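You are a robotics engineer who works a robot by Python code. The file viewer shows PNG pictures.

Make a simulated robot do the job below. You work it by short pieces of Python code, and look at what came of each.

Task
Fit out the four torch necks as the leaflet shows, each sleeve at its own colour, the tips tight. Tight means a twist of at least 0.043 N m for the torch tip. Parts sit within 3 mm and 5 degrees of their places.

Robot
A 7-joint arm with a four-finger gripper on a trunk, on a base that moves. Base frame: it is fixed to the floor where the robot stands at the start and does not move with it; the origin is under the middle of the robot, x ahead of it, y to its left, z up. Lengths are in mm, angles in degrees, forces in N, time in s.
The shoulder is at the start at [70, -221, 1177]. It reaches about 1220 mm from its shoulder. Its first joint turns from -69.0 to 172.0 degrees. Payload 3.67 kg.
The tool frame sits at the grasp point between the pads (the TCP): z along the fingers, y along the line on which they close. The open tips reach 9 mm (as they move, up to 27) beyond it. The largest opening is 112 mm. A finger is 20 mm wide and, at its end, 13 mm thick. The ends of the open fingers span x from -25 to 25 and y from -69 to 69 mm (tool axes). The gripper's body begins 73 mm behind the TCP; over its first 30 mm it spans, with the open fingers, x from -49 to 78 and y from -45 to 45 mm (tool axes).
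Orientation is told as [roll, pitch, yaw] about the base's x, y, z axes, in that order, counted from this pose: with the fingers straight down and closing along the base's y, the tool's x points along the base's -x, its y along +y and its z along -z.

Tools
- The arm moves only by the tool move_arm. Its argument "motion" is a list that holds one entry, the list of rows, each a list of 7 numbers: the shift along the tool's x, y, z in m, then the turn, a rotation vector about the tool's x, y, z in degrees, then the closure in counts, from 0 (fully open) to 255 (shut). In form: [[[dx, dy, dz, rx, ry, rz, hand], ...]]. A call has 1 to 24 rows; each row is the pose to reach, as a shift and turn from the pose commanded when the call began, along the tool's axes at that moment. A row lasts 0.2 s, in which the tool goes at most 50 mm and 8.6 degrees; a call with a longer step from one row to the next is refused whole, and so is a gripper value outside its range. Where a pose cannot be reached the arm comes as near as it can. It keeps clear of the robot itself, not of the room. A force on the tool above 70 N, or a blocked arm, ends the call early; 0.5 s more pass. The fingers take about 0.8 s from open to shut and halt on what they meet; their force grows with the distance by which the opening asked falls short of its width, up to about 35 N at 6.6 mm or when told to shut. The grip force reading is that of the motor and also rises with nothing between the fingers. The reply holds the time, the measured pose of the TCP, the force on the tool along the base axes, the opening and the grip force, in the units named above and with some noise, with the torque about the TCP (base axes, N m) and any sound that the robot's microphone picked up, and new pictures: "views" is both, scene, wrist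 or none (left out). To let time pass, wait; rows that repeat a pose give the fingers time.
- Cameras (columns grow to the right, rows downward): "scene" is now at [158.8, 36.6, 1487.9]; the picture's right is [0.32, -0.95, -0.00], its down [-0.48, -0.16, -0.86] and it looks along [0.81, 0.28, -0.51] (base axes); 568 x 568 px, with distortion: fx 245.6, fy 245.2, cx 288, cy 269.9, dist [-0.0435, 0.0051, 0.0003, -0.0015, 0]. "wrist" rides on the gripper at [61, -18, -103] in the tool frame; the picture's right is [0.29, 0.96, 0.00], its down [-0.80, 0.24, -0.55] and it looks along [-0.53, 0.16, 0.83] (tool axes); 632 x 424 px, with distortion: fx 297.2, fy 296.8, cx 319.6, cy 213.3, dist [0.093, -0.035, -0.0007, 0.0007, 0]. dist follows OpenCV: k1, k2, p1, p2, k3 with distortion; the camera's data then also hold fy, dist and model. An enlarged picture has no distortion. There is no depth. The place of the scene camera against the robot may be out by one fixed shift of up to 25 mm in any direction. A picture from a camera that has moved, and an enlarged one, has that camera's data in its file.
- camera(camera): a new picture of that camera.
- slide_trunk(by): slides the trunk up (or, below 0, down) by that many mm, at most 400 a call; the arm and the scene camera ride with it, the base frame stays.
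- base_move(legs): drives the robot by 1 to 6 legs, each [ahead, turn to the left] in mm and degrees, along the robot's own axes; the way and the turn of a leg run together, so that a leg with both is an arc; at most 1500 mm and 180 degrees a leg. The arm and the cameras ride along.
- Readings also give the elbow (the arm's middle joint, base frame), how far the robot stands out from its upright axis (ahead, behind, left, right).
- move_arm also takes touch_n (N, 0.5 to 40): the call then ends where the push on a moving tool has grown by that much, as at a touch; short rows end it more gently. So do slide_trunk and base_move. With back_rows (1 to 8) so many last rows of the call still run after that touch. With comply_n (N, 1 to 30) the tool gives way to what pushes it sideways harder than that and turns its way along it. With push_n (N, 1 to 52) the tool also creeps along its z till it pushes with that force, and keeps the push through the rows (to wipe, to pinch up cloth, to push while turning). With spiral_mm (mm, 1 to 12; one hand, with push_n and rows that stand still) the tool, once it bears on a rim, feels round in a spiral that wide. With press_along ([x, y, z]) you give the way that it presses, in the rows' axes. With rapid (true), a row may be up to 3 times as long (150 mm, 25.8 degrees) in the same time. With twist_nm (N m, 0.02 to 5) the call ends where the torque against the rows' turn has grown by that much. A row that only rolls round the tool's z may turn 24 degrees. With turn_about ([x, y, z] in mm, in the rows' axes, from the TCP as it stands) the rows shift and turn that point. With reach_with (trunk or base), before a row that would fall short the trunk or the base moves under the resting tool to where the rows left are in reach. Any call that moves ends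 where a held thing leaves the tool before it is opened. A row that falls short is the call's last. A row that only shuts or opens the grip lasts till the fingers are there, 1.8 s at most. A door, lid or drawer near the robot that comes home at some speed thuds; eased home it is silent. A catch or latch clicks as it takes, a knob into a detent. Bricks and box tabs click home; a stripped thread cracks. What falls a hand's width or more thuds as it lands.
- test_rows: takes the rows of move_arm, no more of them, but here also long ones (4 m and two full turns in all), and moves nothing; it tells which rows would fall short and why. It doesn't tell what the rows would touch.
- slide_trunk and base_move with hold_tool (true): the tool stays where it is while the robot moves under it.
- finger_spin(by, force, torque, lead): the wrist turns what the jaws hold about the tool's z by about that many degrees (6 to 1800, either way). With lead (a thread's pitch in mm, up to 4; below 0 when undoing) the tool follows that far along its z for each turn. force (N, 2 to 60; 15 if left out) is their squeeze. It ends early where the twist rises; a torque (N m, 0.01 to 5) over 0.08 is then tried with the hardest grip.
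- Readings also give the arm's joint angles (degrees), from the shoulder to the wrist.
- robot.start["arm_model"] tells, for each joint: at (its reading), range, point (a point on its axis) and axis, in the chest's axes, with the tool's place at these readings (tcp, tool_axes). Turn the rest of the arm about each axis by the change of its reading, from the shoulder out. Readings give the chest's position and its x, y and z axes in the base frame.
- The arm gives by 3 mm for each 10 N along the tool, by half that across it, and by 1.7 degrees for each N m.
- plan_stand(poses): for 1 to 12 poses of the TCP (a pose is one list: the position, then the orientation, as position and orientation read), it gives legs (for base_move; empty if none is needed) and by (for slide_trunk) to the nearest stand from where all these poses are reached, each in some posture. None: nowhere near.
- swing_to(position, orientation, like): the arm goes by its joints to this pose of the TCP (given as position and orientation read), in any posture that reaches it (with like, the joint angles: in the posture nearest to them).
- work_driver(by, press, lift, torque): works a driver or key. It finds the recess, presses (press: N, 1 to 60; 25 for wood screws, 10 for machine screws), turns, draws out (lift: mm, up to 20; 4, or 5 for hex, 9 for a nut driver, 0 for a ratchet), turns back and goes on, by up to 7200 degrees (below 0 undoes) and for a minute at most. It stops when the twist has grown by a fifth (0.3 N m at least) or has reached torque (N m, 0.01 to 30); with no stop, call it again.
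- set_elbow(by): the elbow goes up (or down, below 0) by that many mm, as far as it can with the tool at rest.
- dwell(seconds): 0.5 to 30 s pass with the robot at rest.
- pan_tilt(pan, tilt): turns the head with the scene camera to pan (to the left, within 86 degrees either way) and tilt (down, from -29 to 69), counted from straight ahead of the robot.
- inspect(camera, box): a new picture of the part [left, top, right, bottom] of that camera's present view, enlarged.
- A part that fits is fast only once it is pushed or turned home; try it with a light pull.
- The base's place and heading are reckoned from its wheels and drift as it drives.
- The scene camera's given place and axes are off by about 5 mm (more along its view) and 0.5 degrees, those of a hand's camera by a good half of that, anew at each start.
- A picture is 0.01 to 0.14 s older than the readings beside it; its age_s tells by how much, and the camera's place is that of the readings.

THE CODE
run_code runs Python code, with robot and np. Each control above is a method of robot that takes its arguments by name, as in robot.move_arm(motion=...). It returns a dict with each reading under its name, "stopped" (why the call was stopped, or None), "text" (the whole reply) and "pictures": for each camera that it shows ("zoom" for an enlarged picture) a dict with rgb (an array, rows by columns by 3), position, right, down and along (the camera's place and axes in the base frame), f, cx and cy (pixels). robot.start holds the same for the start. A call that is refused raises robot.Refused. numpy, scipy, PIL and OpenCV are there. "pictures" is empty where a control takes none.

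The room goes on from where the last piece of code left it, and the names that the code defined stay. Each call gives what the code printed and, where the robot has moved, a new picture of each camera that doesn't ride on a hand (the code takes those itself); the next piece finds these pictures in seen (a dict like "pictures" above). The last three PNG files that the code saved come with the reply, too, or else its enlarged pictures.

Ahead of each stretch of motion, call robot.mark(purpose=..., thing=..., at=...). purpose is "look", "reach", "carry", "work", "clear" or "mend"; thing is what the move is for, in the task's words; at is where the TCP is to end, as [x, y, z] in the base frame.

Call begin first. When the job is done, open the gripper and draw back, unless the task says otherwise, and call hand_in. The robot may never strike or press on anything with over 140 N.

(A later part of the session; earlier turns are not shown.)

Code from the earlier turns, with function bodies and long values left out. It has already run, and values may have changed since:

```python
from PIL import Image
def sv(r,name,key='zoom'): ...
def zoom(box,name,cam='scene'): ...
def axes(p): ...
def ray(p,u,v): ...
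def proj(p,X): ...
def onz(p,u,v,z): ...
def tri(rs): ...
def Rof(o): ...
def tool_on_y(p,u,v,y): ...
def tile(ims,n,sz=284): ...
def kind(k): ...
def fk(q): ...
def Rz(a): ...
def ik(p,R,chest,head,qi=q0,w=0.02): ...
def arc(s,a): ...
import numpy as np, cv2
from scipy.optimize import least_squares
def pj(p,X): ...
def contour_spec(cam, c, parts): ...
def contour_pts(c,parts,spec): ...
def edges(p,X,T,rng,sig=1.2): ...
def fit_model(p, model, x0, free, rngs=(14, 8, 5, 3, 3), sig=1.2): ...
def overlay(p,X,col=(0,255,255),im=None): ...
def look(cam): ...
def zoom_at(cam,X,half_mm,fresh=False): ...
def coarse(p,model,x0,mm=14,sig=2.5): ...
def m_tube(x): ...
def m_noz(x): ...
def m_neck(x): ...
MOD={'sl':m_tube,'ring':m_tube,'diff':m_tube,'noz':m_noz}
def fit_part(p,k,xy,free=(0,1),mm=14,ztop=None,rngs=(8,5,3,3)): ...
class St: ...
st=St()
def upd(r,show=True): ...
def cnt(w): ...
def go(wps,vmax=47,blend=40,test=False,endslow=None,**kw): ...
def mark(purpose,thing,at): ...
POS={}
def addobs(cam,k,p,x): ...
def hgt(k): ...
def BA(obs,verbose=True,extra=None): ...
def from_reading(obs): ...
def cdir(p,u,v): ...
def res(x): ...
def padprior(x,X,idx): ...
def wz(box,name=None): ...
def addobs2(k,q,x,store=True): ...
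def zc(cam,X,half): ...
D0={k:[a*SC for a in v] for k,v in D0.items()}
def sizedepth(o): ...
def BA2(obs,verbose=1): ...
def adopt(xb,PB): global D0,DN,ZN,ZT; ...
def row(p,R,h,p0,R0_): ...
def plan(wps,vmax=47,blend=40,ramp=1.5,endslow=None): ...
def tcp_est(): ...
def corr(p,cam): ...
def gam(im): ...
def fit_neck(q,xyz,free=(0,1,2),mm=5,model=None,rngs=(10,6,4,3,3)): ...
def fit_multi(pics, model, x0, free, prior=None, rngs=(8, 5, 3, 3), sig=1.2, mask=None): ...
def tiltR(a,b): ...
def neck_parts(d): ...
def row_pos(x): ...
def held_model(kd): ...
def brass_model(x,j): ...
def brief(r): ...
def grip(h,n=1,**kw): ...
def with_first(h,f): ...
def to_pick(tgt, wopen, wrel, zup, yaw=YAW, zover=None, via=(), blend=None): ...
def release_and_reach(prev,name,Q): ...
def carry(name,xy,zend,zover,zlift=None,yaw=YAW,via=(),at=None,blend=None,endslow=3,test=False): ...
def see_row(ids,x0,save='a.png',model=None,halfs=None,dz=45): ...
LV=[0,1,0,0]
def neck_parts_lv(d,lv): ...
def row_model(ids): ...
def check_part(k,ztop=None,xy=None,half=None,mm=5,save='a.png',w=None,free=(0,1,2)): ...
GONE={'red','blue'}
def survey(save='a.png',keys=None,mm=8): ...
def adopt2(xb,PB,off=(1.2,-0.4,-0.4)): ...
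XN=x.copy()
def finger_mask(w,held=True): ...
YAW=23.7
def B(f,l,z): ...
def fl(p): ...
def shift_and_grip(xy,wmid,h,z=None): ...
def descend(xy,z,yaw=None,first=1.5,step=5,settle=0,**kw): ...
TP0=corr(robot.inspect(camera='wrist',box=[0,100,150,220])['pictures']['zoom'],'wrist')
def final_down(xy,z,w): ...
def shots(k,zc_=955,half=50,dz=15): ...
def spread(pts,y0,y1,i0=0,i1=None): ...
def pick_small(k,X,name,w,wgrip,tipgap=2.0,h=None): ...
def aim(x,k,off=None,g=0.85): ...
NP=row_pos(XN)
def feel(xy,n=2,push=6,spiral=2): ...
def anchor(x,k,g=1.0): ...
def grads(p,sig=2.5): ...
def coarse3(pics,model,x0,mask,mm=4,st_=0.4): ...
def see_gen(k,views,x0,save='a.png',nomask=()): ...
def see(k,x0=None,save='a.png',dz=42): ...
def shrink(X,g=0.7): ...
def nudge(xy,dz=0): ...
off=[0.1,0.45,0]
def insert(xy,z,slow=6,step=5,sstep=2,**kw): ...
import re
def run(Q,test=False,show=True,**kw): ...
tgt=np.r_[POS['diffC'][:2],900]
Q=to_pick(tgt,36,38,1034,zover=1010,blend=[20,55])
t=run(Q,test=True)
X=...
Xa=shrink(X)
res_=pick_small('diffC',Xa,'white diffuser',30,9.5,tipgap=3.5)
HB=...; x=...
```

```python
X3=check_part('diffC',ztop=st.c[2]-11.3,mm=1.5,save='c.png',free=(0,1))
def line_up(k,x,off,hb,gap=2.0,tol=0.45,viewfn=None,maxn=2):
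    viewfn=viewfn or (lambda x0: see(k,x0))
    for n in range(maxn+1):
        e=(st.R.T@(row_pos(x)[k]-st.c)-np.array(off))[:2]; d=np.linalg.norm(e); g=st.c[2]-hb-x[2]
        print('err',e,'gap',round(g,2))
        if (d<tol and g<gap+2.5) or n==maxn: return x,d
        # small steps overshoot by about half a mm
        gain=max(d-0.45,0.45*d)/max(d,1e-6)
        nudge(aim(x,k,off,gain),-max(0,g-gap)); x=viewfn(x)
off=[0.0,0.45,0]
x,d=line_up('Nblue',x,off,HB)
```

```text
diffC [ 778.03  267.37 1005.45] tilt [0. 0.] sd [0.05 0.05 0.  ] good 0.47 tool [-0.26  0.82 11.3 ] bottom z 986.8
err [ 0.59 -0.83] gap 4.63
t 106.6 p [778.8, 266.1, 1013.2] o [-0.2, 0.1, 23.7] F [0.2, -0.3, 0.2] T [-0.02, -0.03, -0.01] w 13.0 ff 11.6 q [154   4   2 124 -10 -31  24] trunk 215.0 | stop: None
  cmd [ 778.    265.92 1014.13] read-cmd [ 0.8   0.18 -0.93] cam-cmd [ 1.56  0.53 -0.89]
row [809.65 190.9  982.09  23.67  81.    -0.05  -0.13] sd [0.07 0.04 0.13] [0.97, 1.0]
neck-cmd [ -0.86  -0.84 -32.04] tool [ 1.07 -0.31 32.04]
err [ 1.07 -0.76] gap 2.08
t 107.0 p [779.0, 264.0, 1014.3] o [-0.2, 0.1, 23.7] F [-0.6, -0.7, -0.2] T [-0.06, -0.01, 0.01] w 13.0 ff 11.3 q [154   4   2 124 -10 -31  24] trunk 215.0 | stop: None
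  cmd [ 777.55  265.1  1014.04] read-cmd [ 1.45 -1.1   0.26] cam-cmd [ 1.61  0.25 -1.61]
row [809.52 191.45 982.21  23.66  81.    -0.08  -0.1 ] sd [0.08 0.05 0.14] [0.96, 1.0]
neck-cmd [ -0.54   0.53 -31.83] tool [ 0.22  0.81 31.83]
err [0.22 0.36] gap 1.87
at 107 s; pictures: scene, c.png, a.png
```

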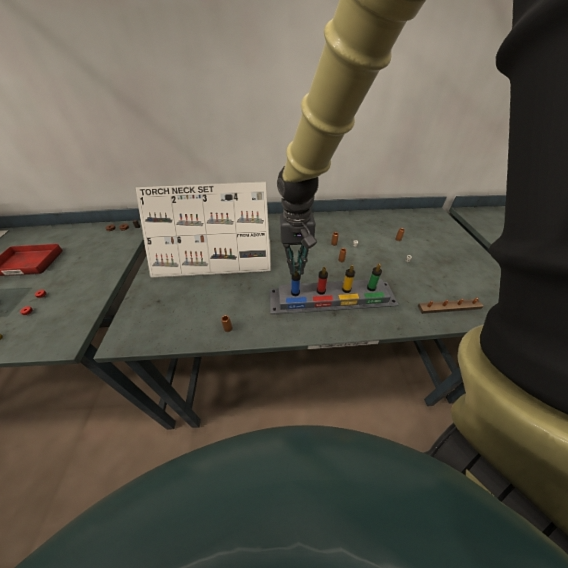

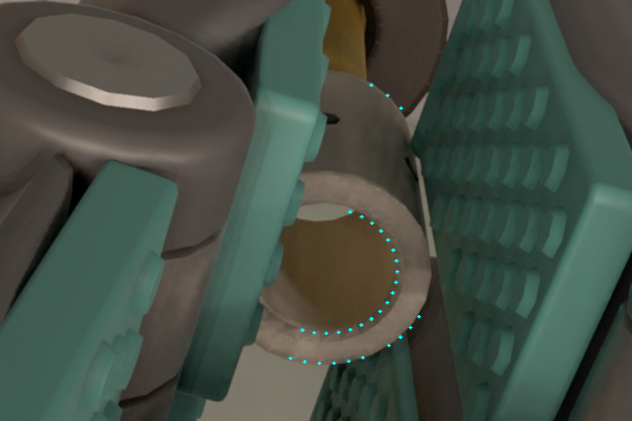

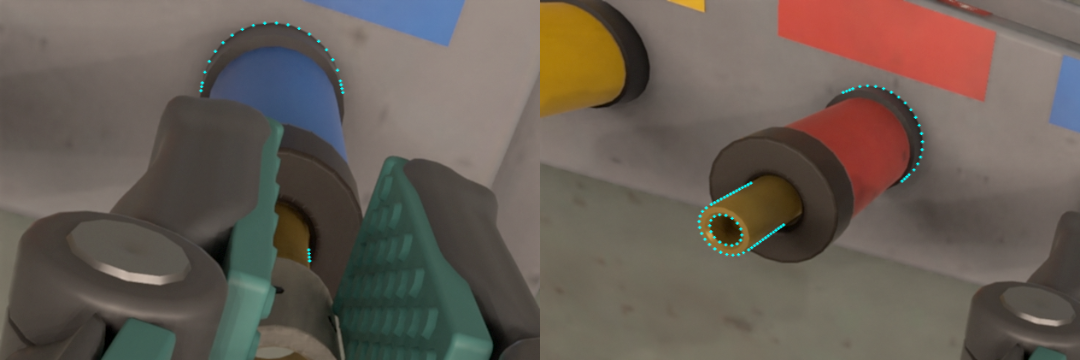

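```python
r=insert(st.c[:2],x[2]-21.2+HB-0.5,touch_n=13)
shots('Nblue',965,45,dz=12)
```

```text
t 108.8 p [777.9, 265.0, 992.9] o [-0.1, -0.1, 23.6] F [1.3, 0.4, 7.7] T [0.03, 0.05, -0.03] w 13.0 ff 10.9 q [152   4   2 124 -10 -28  24] trunk 215.0 | stop: None
  cmd [777.55 265.1  990.47] read-cmd [ 0.35 -0.1   2.43] cam-cmd [0.34 0.58 1.71]
at 109 s; pictures: scene, b.png
```

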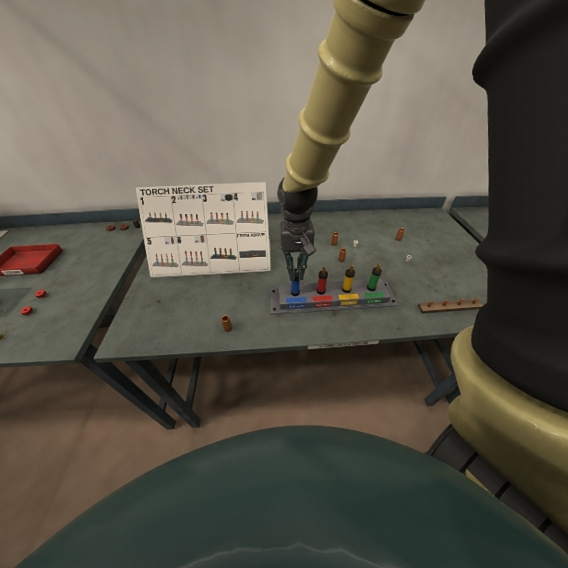

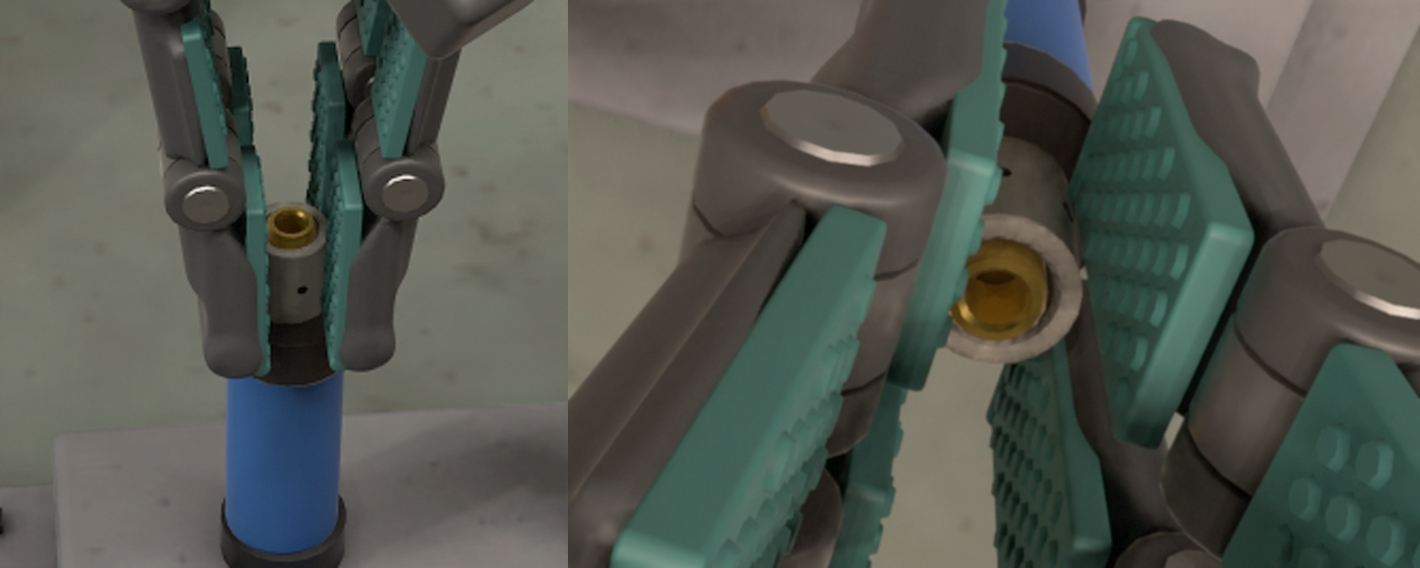

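```python
LV[0]=3; st.held=None
def fetch(k,prev,name,wrel,wopen,zgrasp,zup=1040,zover=1010,yaw=YAW,blend=(20,55),via=()):
    tgt=np.r_[POS[k][:2],zgrasp]
    Q=to_pick(tgt,wopen,wrel,zup,yaw=yaw,zover=zover,blend=list(blend),via=via); t=run(Q,test=True)
    if 'every row' not in t: return None
    st.held=None; release_and_reach(prev,name,Q)
    X=check_part(k,mm=6,save='b.png'); addobs2(k,zc('wrist',X,20),np.r_[X,D0[kind(k)]]); return X
X=fetch('diffA','white diffuser','white diffuser',30,34,881.5)
o=survey('c.png',keys=['diffB','nozA','nozB'])
```

```text
test: every row is in reach
t 109.8 p [778.1, 265.1, 990.7] o [-0.2, 0.1, 23.7] F [0.1, -0.5, -0.2] T [-0.02, -0.02, 0.0] w 30.0 ff 0.0 q [152   4   2 124 -10 -28  24] trunk 215.0 | stop: None mean force: [-0.11, 0.11, 0.04]
t 112.5 p [1020.7, 295.6, 878.1] o [-0.1, 0.1, 23.7] F [-0.6, -0.7, -0.7] T [-0.03, -0.03, -0.05] w 34.0 ff 0.1 q [128  13  -1  91 -12 -37  15] trunk 215.0 | stop: None
  cmd [1020.03  295.07  881.5 ] read-cmd [ 0.67  0.53 -3.4 ] cam-cmd [ 0.26  0.95 -1.93]
diffA [1018.32  294.4   871.22] tilt [0. 0.] sd [0.07 0.06 0.16] good 0.82 tool [ 1.81  0.09 10.28] bottom z 852.56
at 112 s; pictures: scene, b.png
```

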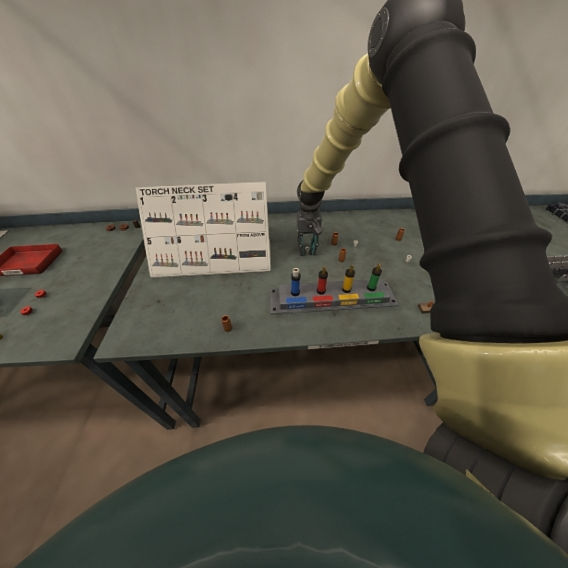

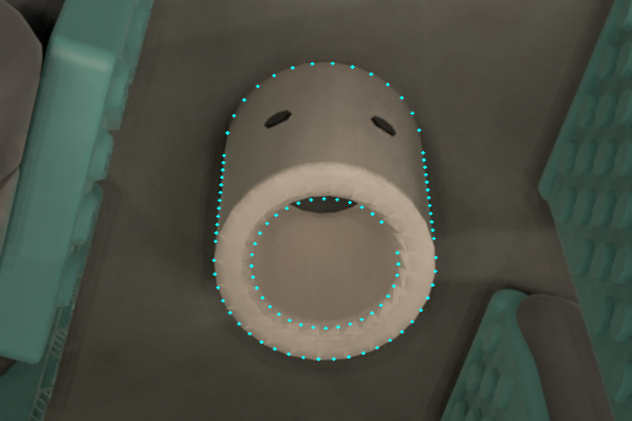

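```python
def centre_and_grip(k,X,name,wmid,wgrip,hb_want,thr=1.0):
    h=D0[kind(k)][2]; d=st.R.T@(X-st.c); hb=d[2]+h
    dz=hb_want-hb if abs(hb_want-hb)>1.0 else 0
    mark('reach',name,np.r_[X[:2],st.c[2]+dz])
    if abs(d[0])>thr or abs(d[1])>2 or dz:
        xy=shrink(X,0.8)[:2]; z=st.c[2]+dz; w0=st.r['grip_width']
        run(np.array([np.r_[xy,z,st.co,cnt((w0+wmid)/2)],np.r_[xy,z,st.co,cnt(wmid)],np.r_[xy,z,st.co,cnt(wgrip)]]))
    else: grip(cnt(wgrip))
    GONE.add(k)
    # height of the held part, taking it to be on the axis if the opening says so
    q=zc('wrist',st.c-[0,0,hb+dz-h/2],{'diff':17,'noz':30}[kind(k)]); kd=kind(k)
    def mdl(x,j):
        c,parts=MOD[kd](np.r_[st.c+st.R@np.array([x[0],x[1],x[2]]),D0[kd]]); return c,parts,None,None
    xx,info,sd=fit_multi([q],mdl,np.array([0,0.5,hb+dz-h]),[0,1,2],prior=[0.05,0.2,1.0],mask=finger_mask(st.r['grip_width'],False),rngs=(12,8,5,3,3))
    print('held',xx,info[0]['good'],'expected top',hb+dz-h); Image.fromarray(gam(overlay(q,info[0]['X'][info[0]['w']>0.2]))).save('b.png')
    return xx[2]+h
HB=centre_and_grip('diffA',X,'white diffuser',26,9.0,30.0)
if 12<st.r['grip_width']<14.2:
    carry('white diffuser',NP['Nred'][:2]+[-0.3,-0.5],982.3+HB+4.5,1038,zlift=1010,at=np.r_[NP['Nred'][:2],961+HB],blend=[70,15])
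    st.held=(0,8.2,HB-18.6,HB)
    x=see('Nred')
```

```text
t 114.4 p [1018.5, 294.3, 881.2] o [-0.1, 0.1, 23.7] F [0.5, 0.4, 0.3] T [-0.02, 0.0, 0.01] w 12.9 ff 13.5 q [129  13  -1  91 -12 -37  15] trunk 215.0 | stop: None mean force: [0.12, 0.07, 0.47]
  cmd [1018.66  294.53  882.56] read-cmd [-0.16 -0.23 -1.36] cam-cmd [-0.08  0.69 -2.79]
held [ 0.01  0.4  11.59] 0.55 expected top 11.343146724592444
test: every row is in reach
t 117.5 p [810.6, 192.5, 1015.6] o [-0.2, 0.2, 23.8] F [0.8, 0.0, 0.2] T [-0.01, 0.0, -0.02] w 12.9 ff 17.2 q [157   9  -5 126 -13 -31  19] trunk 215.0 | stop: None
  cmd [ 810.2   192.2  1017.05] read-cmd [ 0.4   0.3  -1.45] cam-cmd [ 1.02  0.67 -1.02]
row [808.95 192.06 982.42  23.7   81.    -0.14  -0.08] sd [0.05 0.04 0.07] [0.91, 1.0, 0.99]
neck-cmd [ -1.25  -0.14 -34.63] tool [ 1.08  0.5  34.63]
at 118 s; pictures: scene, b.png, a.png
```

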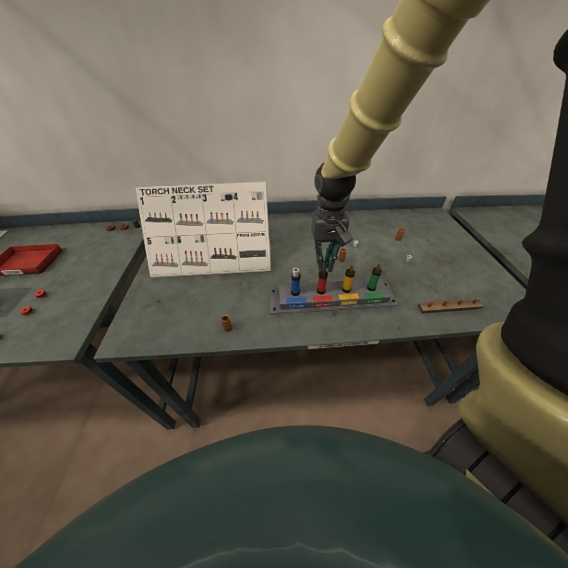

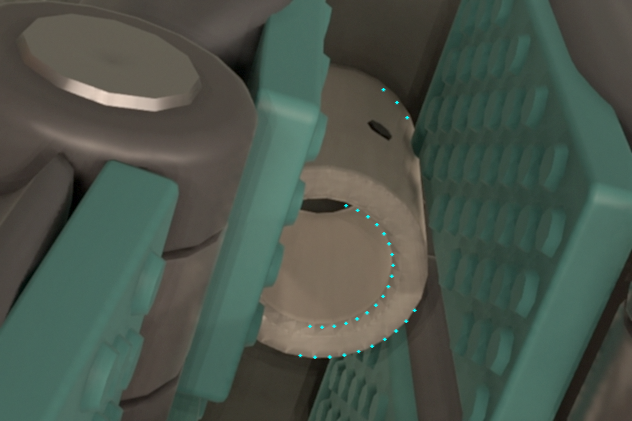

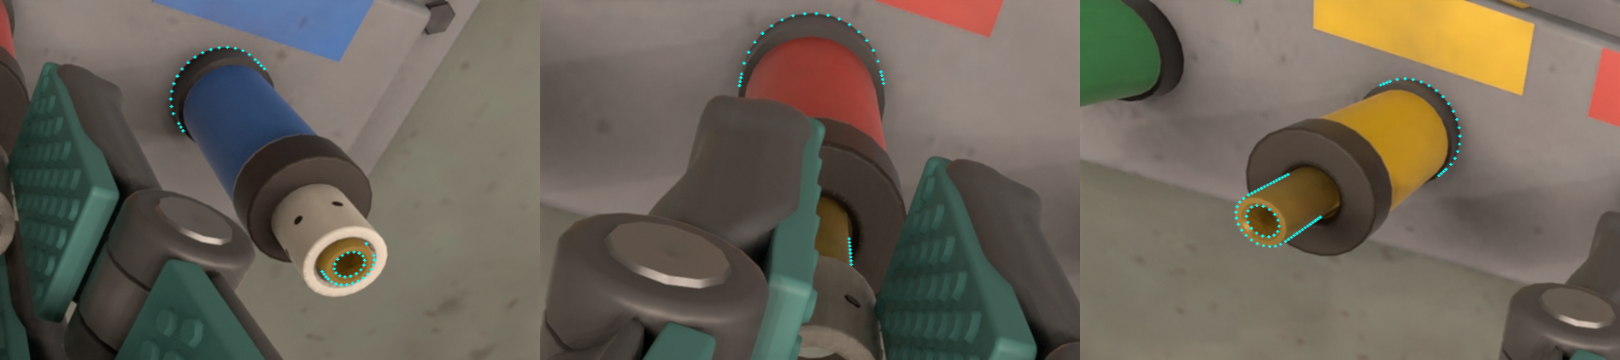

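```python
off=[-0.1,0.5,0]
r=insert(aim(x,'Nred',off,0.8),x[2]-21.2+HB+0.3,slow=8,touch_n=14)
shots('Nred',965,45,dz=12)
```

```text
t 119.4 p [810.0, 191.5, 992.2] o [-0.2, 0.2, 23.8] F [-1.8, -0.5, 6.3] T [-0.02, 0.04, -0.03] w 12.9 ff 17.6 q [154   9  -5 126 -13 -28  19] trunk 215.0 | stop: None
  cmd [809.29 191.69 991.77] read-cmd [ 0.71 -0.19  0.43] cam-cmd [0.44 0.58 0.76]
at 119 s; pictures: scene, b.png
```

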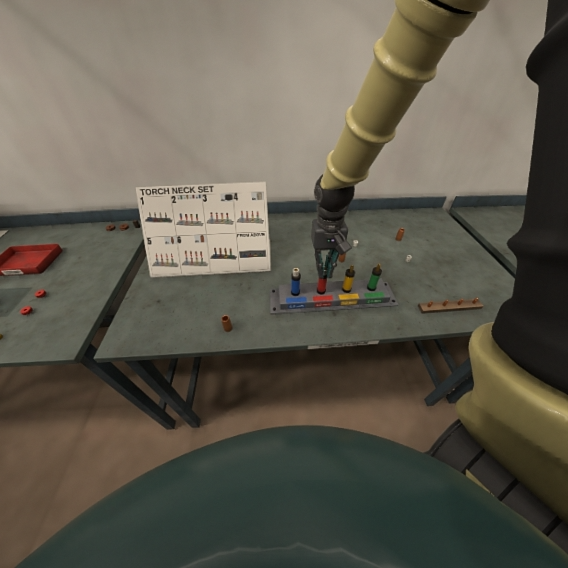

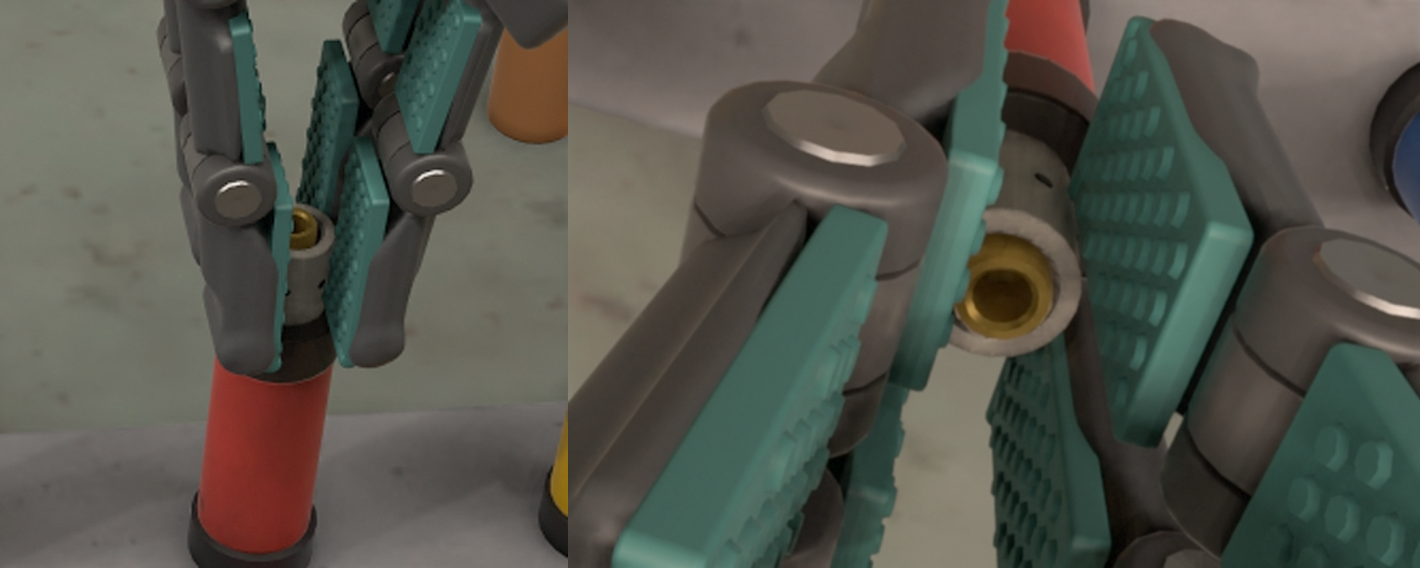

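```python
LV[1]=3
XN[:3]=[810.0,192.3,982.2]; NP=row_pos(XN)
X=fetch('diffB','white diffuser','white diffuser',30,34,882.5)
o=survey('c.png',keys=['nozA','nozB','nozD','diffD'])
d=st.R.T@(X-st.c)
if np.abs(d[:2]).max()<6:
    HB=centre_and_grip('diffB',X,'white diffuser',26,9.0,30.0)
    if 12<st.r['grip_width']<14.2:
        carry('white diffuser',NP['Nyellow'][:2]+[-0.3,-0.3],982.3+HB+4.5,1038,zlift=1010,at=np.r_[NP['Nyellow'][:2],961+HB],blend=[60,15])
        st.held=(0,8.2,HB-18.6,HB)
        x=see('Nyellow')
```

```text
test: every row is in reach
t 120.4 p [810.5, 191.2, 991.9] o [-0.3, 0.2, 23.7] F [0.1, -1.0, 0.1] T [0.02, -0.01, 0.0] w 30.0 ff 0.1 q [154   9  -5 126 -13 -28  19] trunk 215.0 | stop: None mean force: [-0.13, 0.46, 0.23]
t 123.4 p [1125.9, 125.3, 879.6] o [-0.2, 0.2, 23.7] F [-0.1, 0.3, 1.3] T [0.0, 0.0, -0.01] w 34.2 ff 0.1 q [129  27  -7  85 -17 -42   2] trunk 215.0 | stop: None
  cmd [1125.75  125.53  882.5 ] read-cmd [ 0.15 -0.23 -2.9 ] cam-cmd [ 1.04  0.25 -2.07]
diffB [1123.3   125.98  871.82] tilt [0. 0.] sd [0.08 0.07 0.18] good 0.78 tool [ 2.03  1.43 10.68] bottom z 853.17
t 124.9 p [1124.4, 126.3, 880.1] o [-0.2, 0.3, 23.7] F [0.0, -0.4, 1.6] T [0.01, -0.01, -0.03] w 12.6 ff 17.3 q [129  27  -7  85 -16 -42   2] trunk 215.0 | stop: None mean force: [-0.06, 0.1, 0.55]
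  cmd [1123.79  125.89  882.5 ] read-cmd [ 0.61  0.41 -2.4 ] cam-cmd [ 0.64  1.42 -1.58]
held [ 0.01  0.42 12.  ] 0.79 expected top 10.679913254916784
test: every row is in reach
t 127.5 p [843.6, 116.4, 1014.5] o [0.0, 0.3, 23.7] F [-0.5, -0.9, -0.2] T [0.02, 0.03, -0.01] w 12.6 ff 16.9 q [159  14 -12 126 -16 -31  12] trunk 215.0 | stop: None
  cmd [ 842.28  117.84 1017.45] read-cmd [ 1.32 -1.44 -2.95] cam-cmd [ 0.6  -1.4  -1.37]
row [808.43 194.16 983.06  23.68  81.    -0.05  -0.02] sd [0.04 0.05 0.05] [0.9, 0.93, 1.0, 0.99]
neck-cmd [ -1.32   2.14 -34.39] tool [ 0.17  2.49 34.39]
at 128 s; pictures: scene, b.png
```

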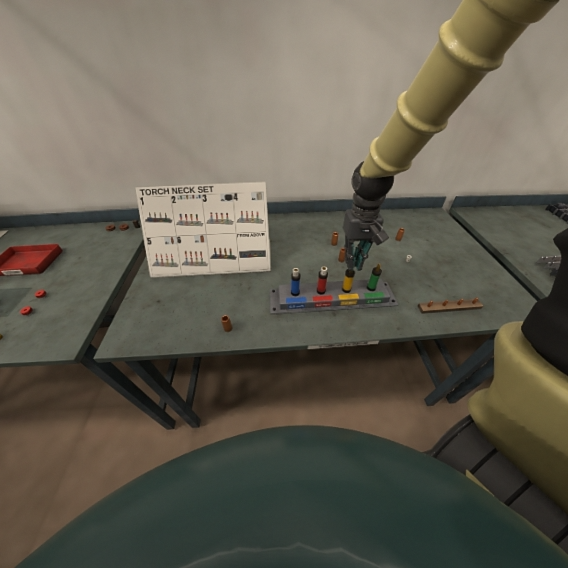

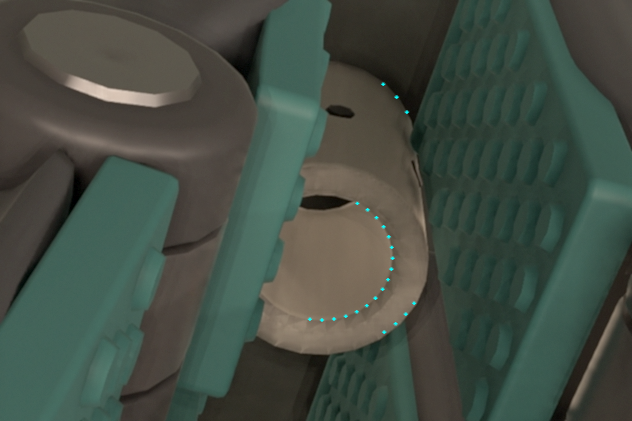

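```python
HB=30.2
r=insert(aim(x,'Nyellow',[0.05,0.5,0],0.82),x[2]-21.2+HB+0.3,slow=7.5,sstep=1.5,touch_n=14)
shots('Nyellow',965,45,dz=12)
```

```text
t 129.6 p [842.3, 118.9, 991.9] o [-0.1, 0.4, 23.7] F [-1.3, -0.2, 2.8] T [-0.02, 0.04, 0.02] w 12.6 ff 16.7 q [156  14 -12 127 -17 -28  13] trunk 215.0 | stop: None
  cmd [841.4  119.24 992.36] read-cmd [ 0.9  -0.34 -0.46] cam-cmd [-0.11  0.37 -0.41]
at 130 s; pictures: scene, b.png
```

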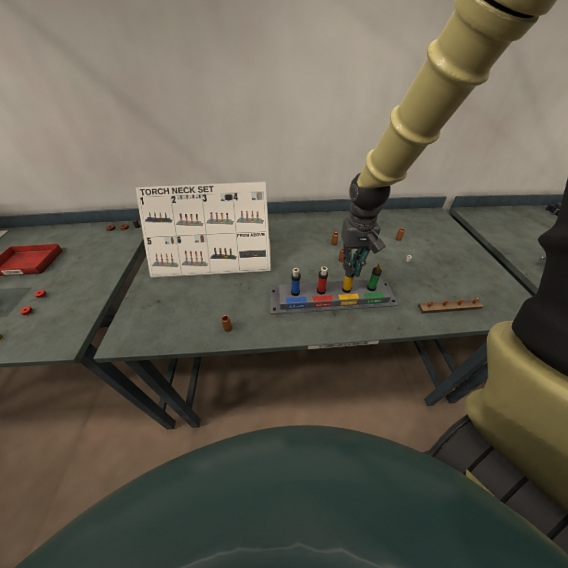

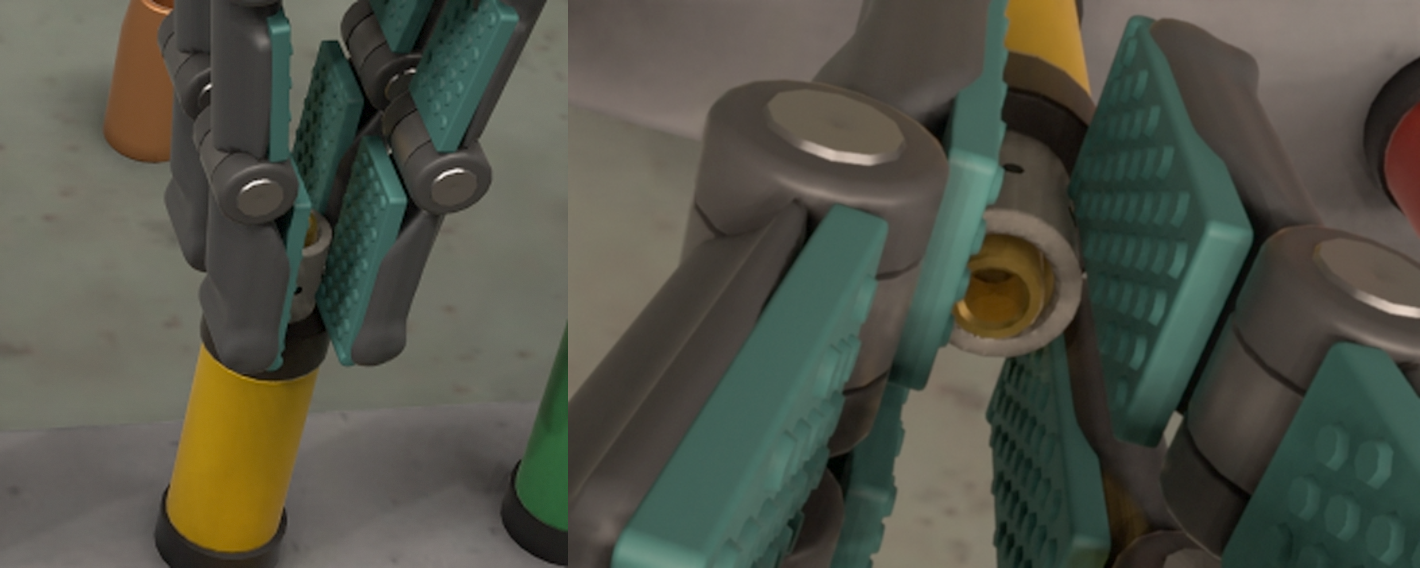

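```python
LV[2]=3
XN[:3]=[809.5,193.2,982.5]; NP=row_pos(XN)
POS['diffD'][:2]+=[-1.0,0.3]
X=fetch('diffD','white diffuser','white diffuser',30,34,882.5,zup=1042)
d=st.R.T@(X-st.c)
if np.abs(d[:2]).max()<6:
    HB=centre_and_grip('diffD',X,'white diffuser',26,9.0,30.0)
    if 12<st.r['grip_width']<14.2:
        carry('white diffuser',NP['Ngreen'][:2]+[-0.3,0.2],982.5+HB+4.5,1038,zlift=1010,at=np.r_[NP['Ngreen'][:2],961+HB],blend=[60,15])
        st.held=(0,8.2,HB-18.6,HB)
        x=see('Ngreen')
        w=look('wrist'); Image.fromarray(gam(w['rgb'])).save('c.png')
```

```text
test: every row is in reach
t 130.4 p [840.6, 118.3, 991.1] o [-0.1, 0.4, 23.7] F [0.7, -0.1, -1.1] T [-0.01, 0.01, 0.0] w 30.2 ff 0.0 q [156  14 -12 127 -17 -28  13] trunk 215.0 | stop: None mean force: [0.17, -0.05, 0.71]
t 133.2 p [1100.7, -77.9, 879.9] o [-0.1, 0.1, 23.8] F [0.5, 0.1, 0.1] T [0.0, -0.03, 0.0] w 34.1 ff 0.0 q [141  39 -20  94 -25 -38  -6] trunk 215.0 | stop: None
  cmd [1098.   -76.3  882.5] read-cmd [ 2.7 -1.6 -2.6] cam-cmd [ 3.22  0.21 -1.73]
diffD [1094.69  -74.83  871.78] tilt [0. 0.] sd [0.07 0.07 0.18] good 0.79 tool [ 2.41  2.71 10.72] bottom z 853.13
t 134.6 p [1096.9, -75.1, 879.5] o [-0.1, 0.1, 23.8] F [0.7, 0.2, 1.0] T [0.03, -0.01, -0.02] w 12.1 ff 18.6 q [141  39 -20  94 -24 -37  -6] trunk 215.0 | stop: None mean force: [-0.11, 0.12, 0.36]
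  cmd [1095.35  -75.12  882.5 ] read-cmd [ 1.55  0.02 -3.  ] cam-cmd [ 2.07 -0.97 -0.73]
held [ 0.01  0.48 11.49] 0.7 expected top 10.71603711339884
test: every row is in reach
t 137.2 p [874.2, 46.0, 1015.2] o [-0.1, 0.1, 23.8] F [-0.3, -0.4, -0.1] T [-0.03, -0.01, 0.0] w 12.1 ff 18.5 q [161  19 -20 125 -20 -32   7] trunk 215.0 | stop: None
  cmd [ 874.37   45.09 1017.15] read-cmd [-0.17  0.91 -1.95] cam-cmd [ 1.25  0.62 -0.58]
row [808.42 193.56 982.17  23.74  81.    -0.07  -0.08] sd [0.05 0.07 0.09] [0.95, 0.95, 1.0]
neck-cmd [ -0.73   0.18 -34.97] tool [ 0.54  0.52 34.97]
at 137 s; pictures: scene, b.png, a.png, c.png
```

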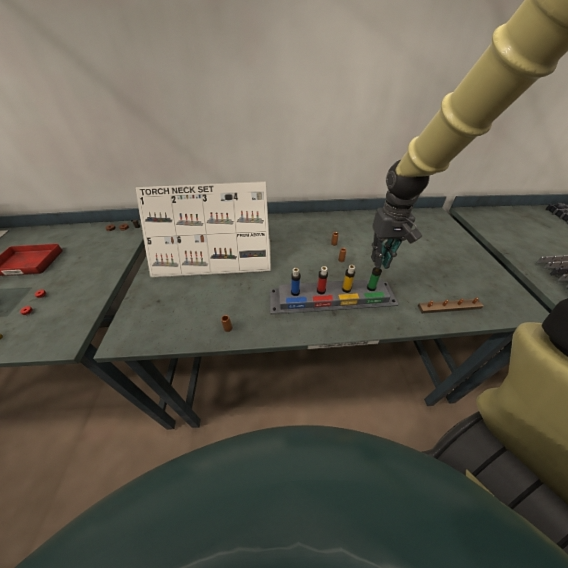

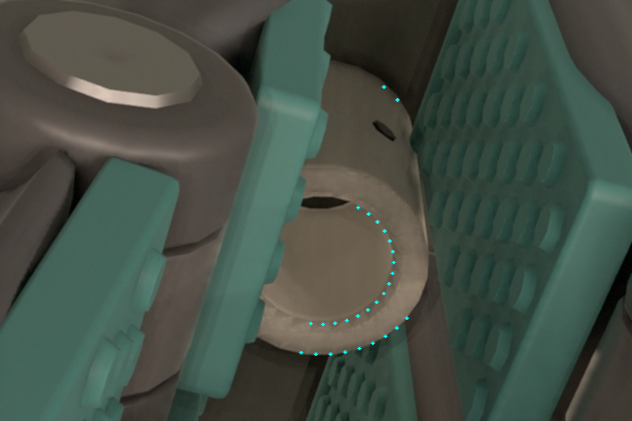

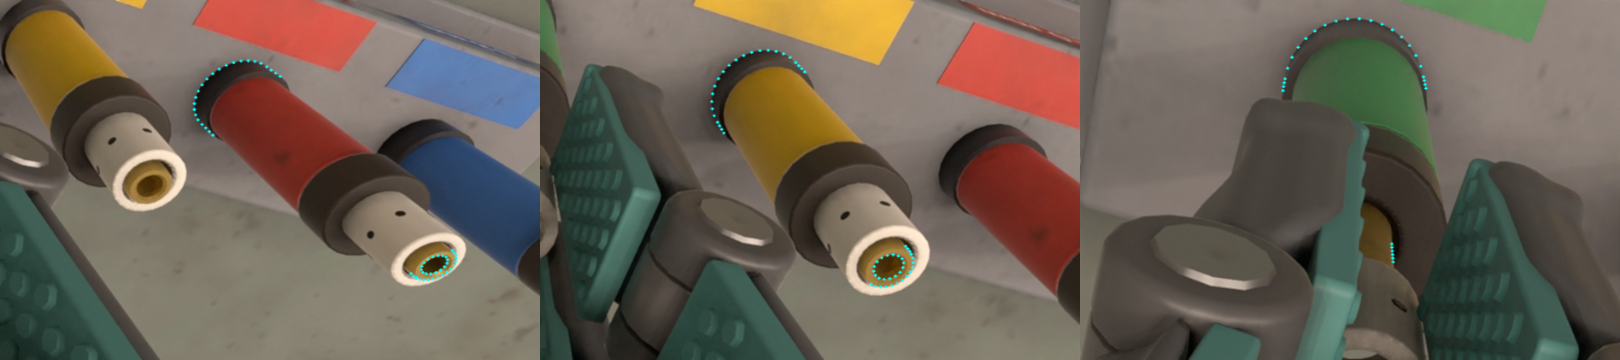

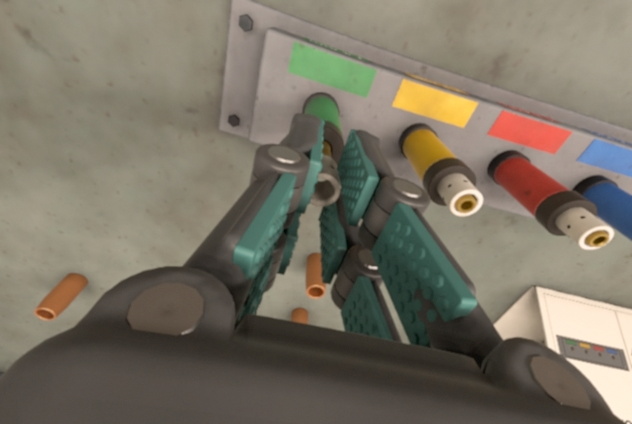

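```python
o=survey('c.png',keys=['nozD','nozA'])
r=insert(aim(x,'Ngreen',[0.05,0.5,0],0.7),x[2]-21.2+HB+0.3,slow=8,sstep=2,touch_n=14)
shots('Ngreen',965,45,dz=12)
```

```text
t 139.5 p [873.5, 43.9, 992.8] o [0.0, 0.1, 23.8] F [-1.3, 0.5, 1.2] T [0.01, 0.01, 0.0] w 12.1 ff 18.5 q [159  20 -20 126 -21 -29   8] trunk 215.0 | stop: stopped in row 8: the force on the tool changed by as much as was asked; the commanded pose now lies on the row's line, as far along as the tool got
  cmd [874.03  44.91 994.11] read-cmd [-0.53 -1.01 -1.31] cam-cmd [ 1.71  0.17 -1.21]
at 140 s; pictures: scene, b.png
```

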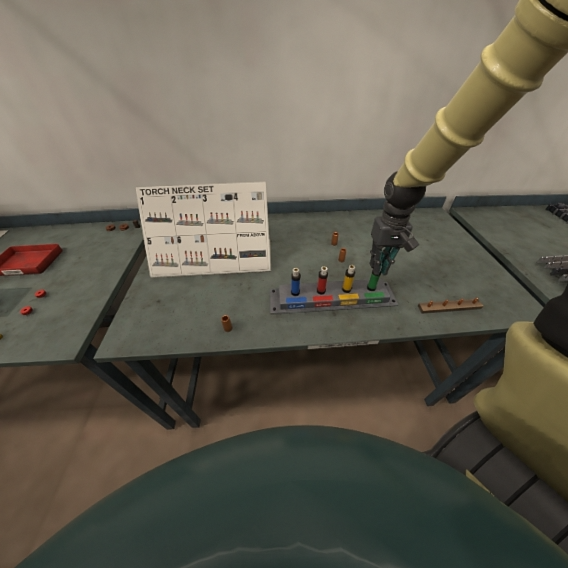

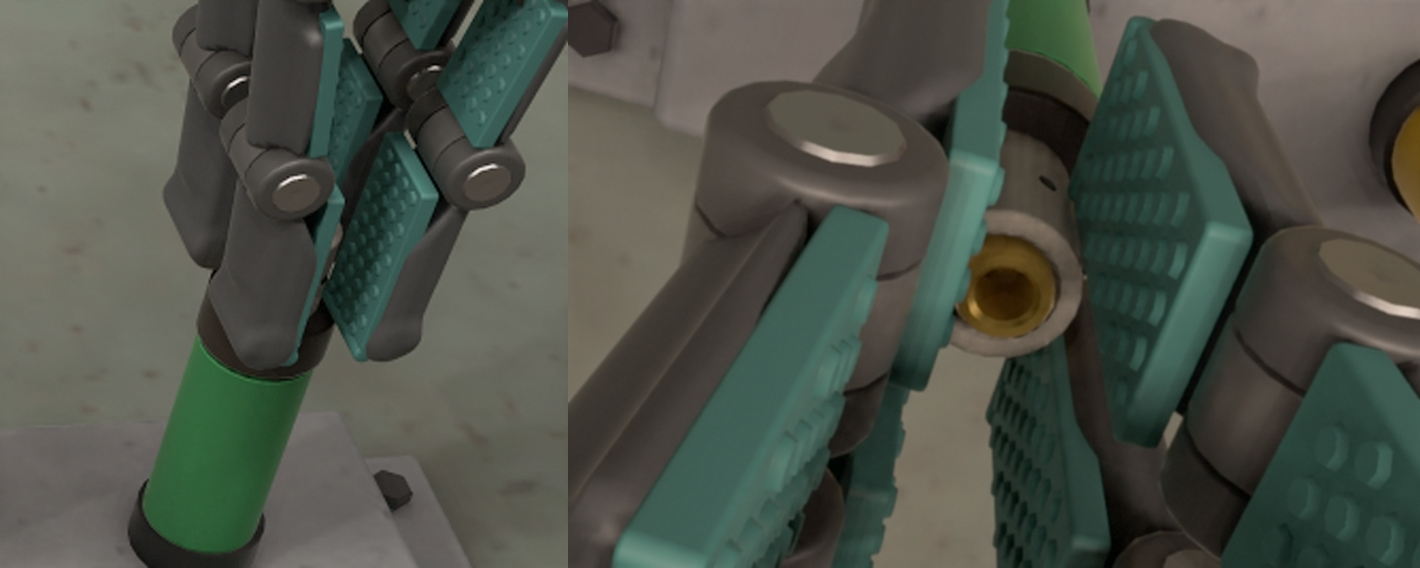

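```python
LV[3]=3; st.held=None
def tip_pts(x):
    # x: X,Y,z(hex bottom),AF,hex len,cone len,top r,angle
    R_=x[3]/np.sqrt(3); an=np.radians(x[7]+60*np.arange(6))
    bot=np.stack([x[0]+R_*np.cos(an),x[1]+R_*np.sin(an),np.full(6,x[2])],1); top=bot+[0,0,x[4]]
    return bot,top,np.array([x[0],x[1],x[2]+x[4]+x[5]])
ST=[zc('scene',np.array([874,-131,872.])+i*np.array([20.3,-46.2,0]),22) for i in range(4)]
Image.fromarray(np.hstack([cv2.resize(gam(p['rgb'])[170:400,170:400],(400,400),interpolation=cv2.INTER_CUBIC) for p in ST])).save('a.png')
Image.fromarray(cv2.resize(gam(TP0['rgb'])[170:370,20:320],None,fx=4,fy=4,interpolation=cv2.INTER_CUBIC)).save('b.png')
```

```text
at 140 s; pictures: a.png, b.png
```

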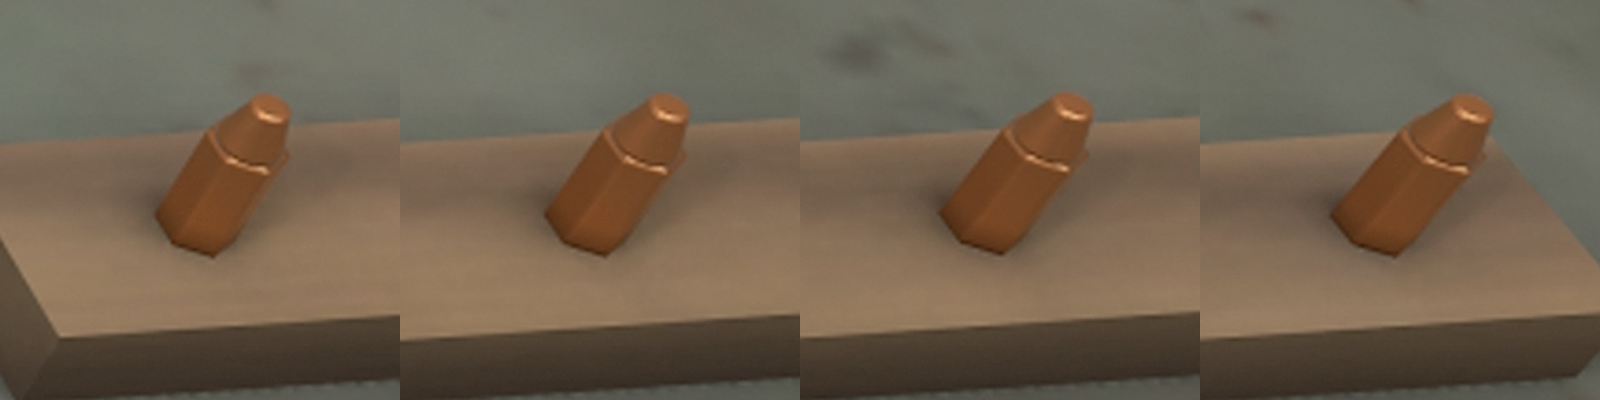

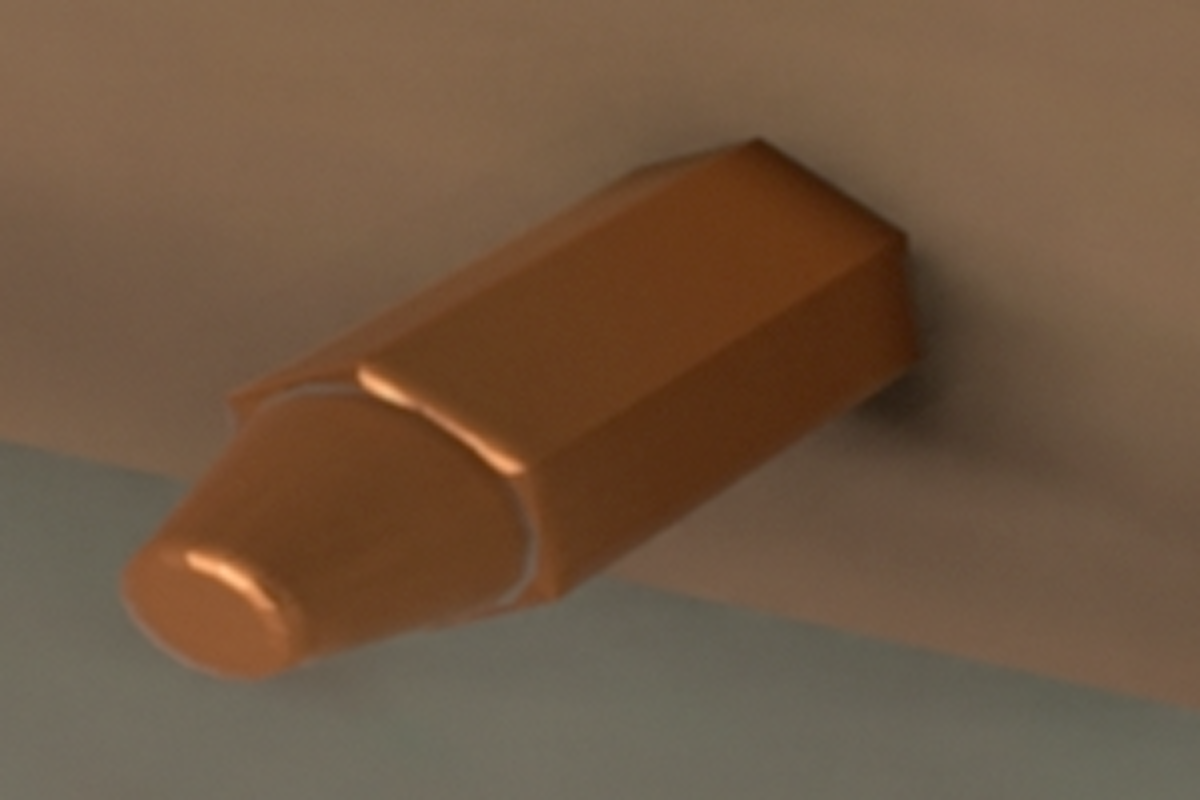

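```python
def W(u,v): return np.array([20+(u+0.5)/4-0.5,170+(v+0.5)/4-0.5])
def Sx(u,v): return np.array([170+(u+0.5)*230/400-0.5,170+(v+0.5)*230/400-0.5])
wb=[W(640,170),W(759,138),W(909,236),W(920,360)]; wt=[W(228,399),W(357,366),W(528,472),W(557,600)]; wc=W(212,612)
sb=[Sx(155,217),Sx(173,245),Sx(213,258),Sx(236,241)]; stp=[Sx(208,130),Sx(225,163),Sx(268,174),Sx(292,153)]; scn=Sx(270,107)
def res(x):
    bot,top,c=tip_pts(x); out=[]
    for p,bs,ts,cc,wgt,dx in [(TP0,wb,wt,wc,1,0),(ST[0],sb,stp,scn,1.0,1)]:
        sh=np.r_[x[8:11]]*dx
        ub=pj(p,bot+sh);ut=pj(p,top+sh)
        for b,t in zip(bs,ts):
            j=np.linalg.norm(ub-b,axis=1).argmin(); out+=list(wgt*(ub[j]-b))+list(wgt*(ut[j]-t))
        out+=list(wgt*(pj(p,c+sh)[0]-cc))
    return np.r_[out,x[8:11]/1.0]
c0,_=tri([ray(TP0,*wc),ray(ST[0],*scn)]); print(c0,_)
best=min([least_squares(res,np.r_[c0[:2],c0[2]-22,8.2,15,7,2.2,a,0,0,0]) for a in range(0,60,10)],key=lambda s:s.cost); print(best.x,best.cost)
TIP=best.x.copy()
print('corner dir rel. bench',(TIP[7]-YAW)%60)
for i,p in enumerate(ST):
    u=[(270,107),(268,106),(272,105),(272,108)][i]
    c=onz(p,*Sx(*u),TIP[2]+TIP[4]+TIP[5]+TIP[10])-TIP[8:11]; POS['tip%d'%i]=c; print(c,fl(c))
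for uv in [(408,184),(420,368),(459,148),(469,322)]: print(fl(onz(TP0,*uv,TIP[2])),fl(onz(TP0,*uv,848.5)))
```

```text
[ 891.09 -139.5   873.6 ] [0.3372414770259354, 0.3372414770259743]
[   878.45   -133.78    860.73      8.27     16.99      6.86 -38460.95     23.63      0.43     -0.95      0.84] 9.384118558112702
corner dir rel. bench 59.92846657195082
[ 878.61 -133.6   884.58] [ 750.81 -475.49  884.58]
[ 898.97 -179.54  884.58] [ 750.99 -525.74  884.58]
[ 919.2  -225.59  884.58] [ 751.   -576.04  884.58]
[ 939.34 -271.63  884.58] [ 750.93 -626.29  884.58]
[ 735.17 -449.95  860.73] [ 742.43 -456.81  848.5 ]
[ 765.11 -450.21  860.73] [ 775.09 -457.09  848.5 ]
[ 728.04 -443.27  860.73] [ 734.64 -449.52  848.5 ]
[ 754.91 -443.01  860.73] [ 763.96 -449.24  848.5 ]
at 140 s; pictures: none, as the robot has not moved
```

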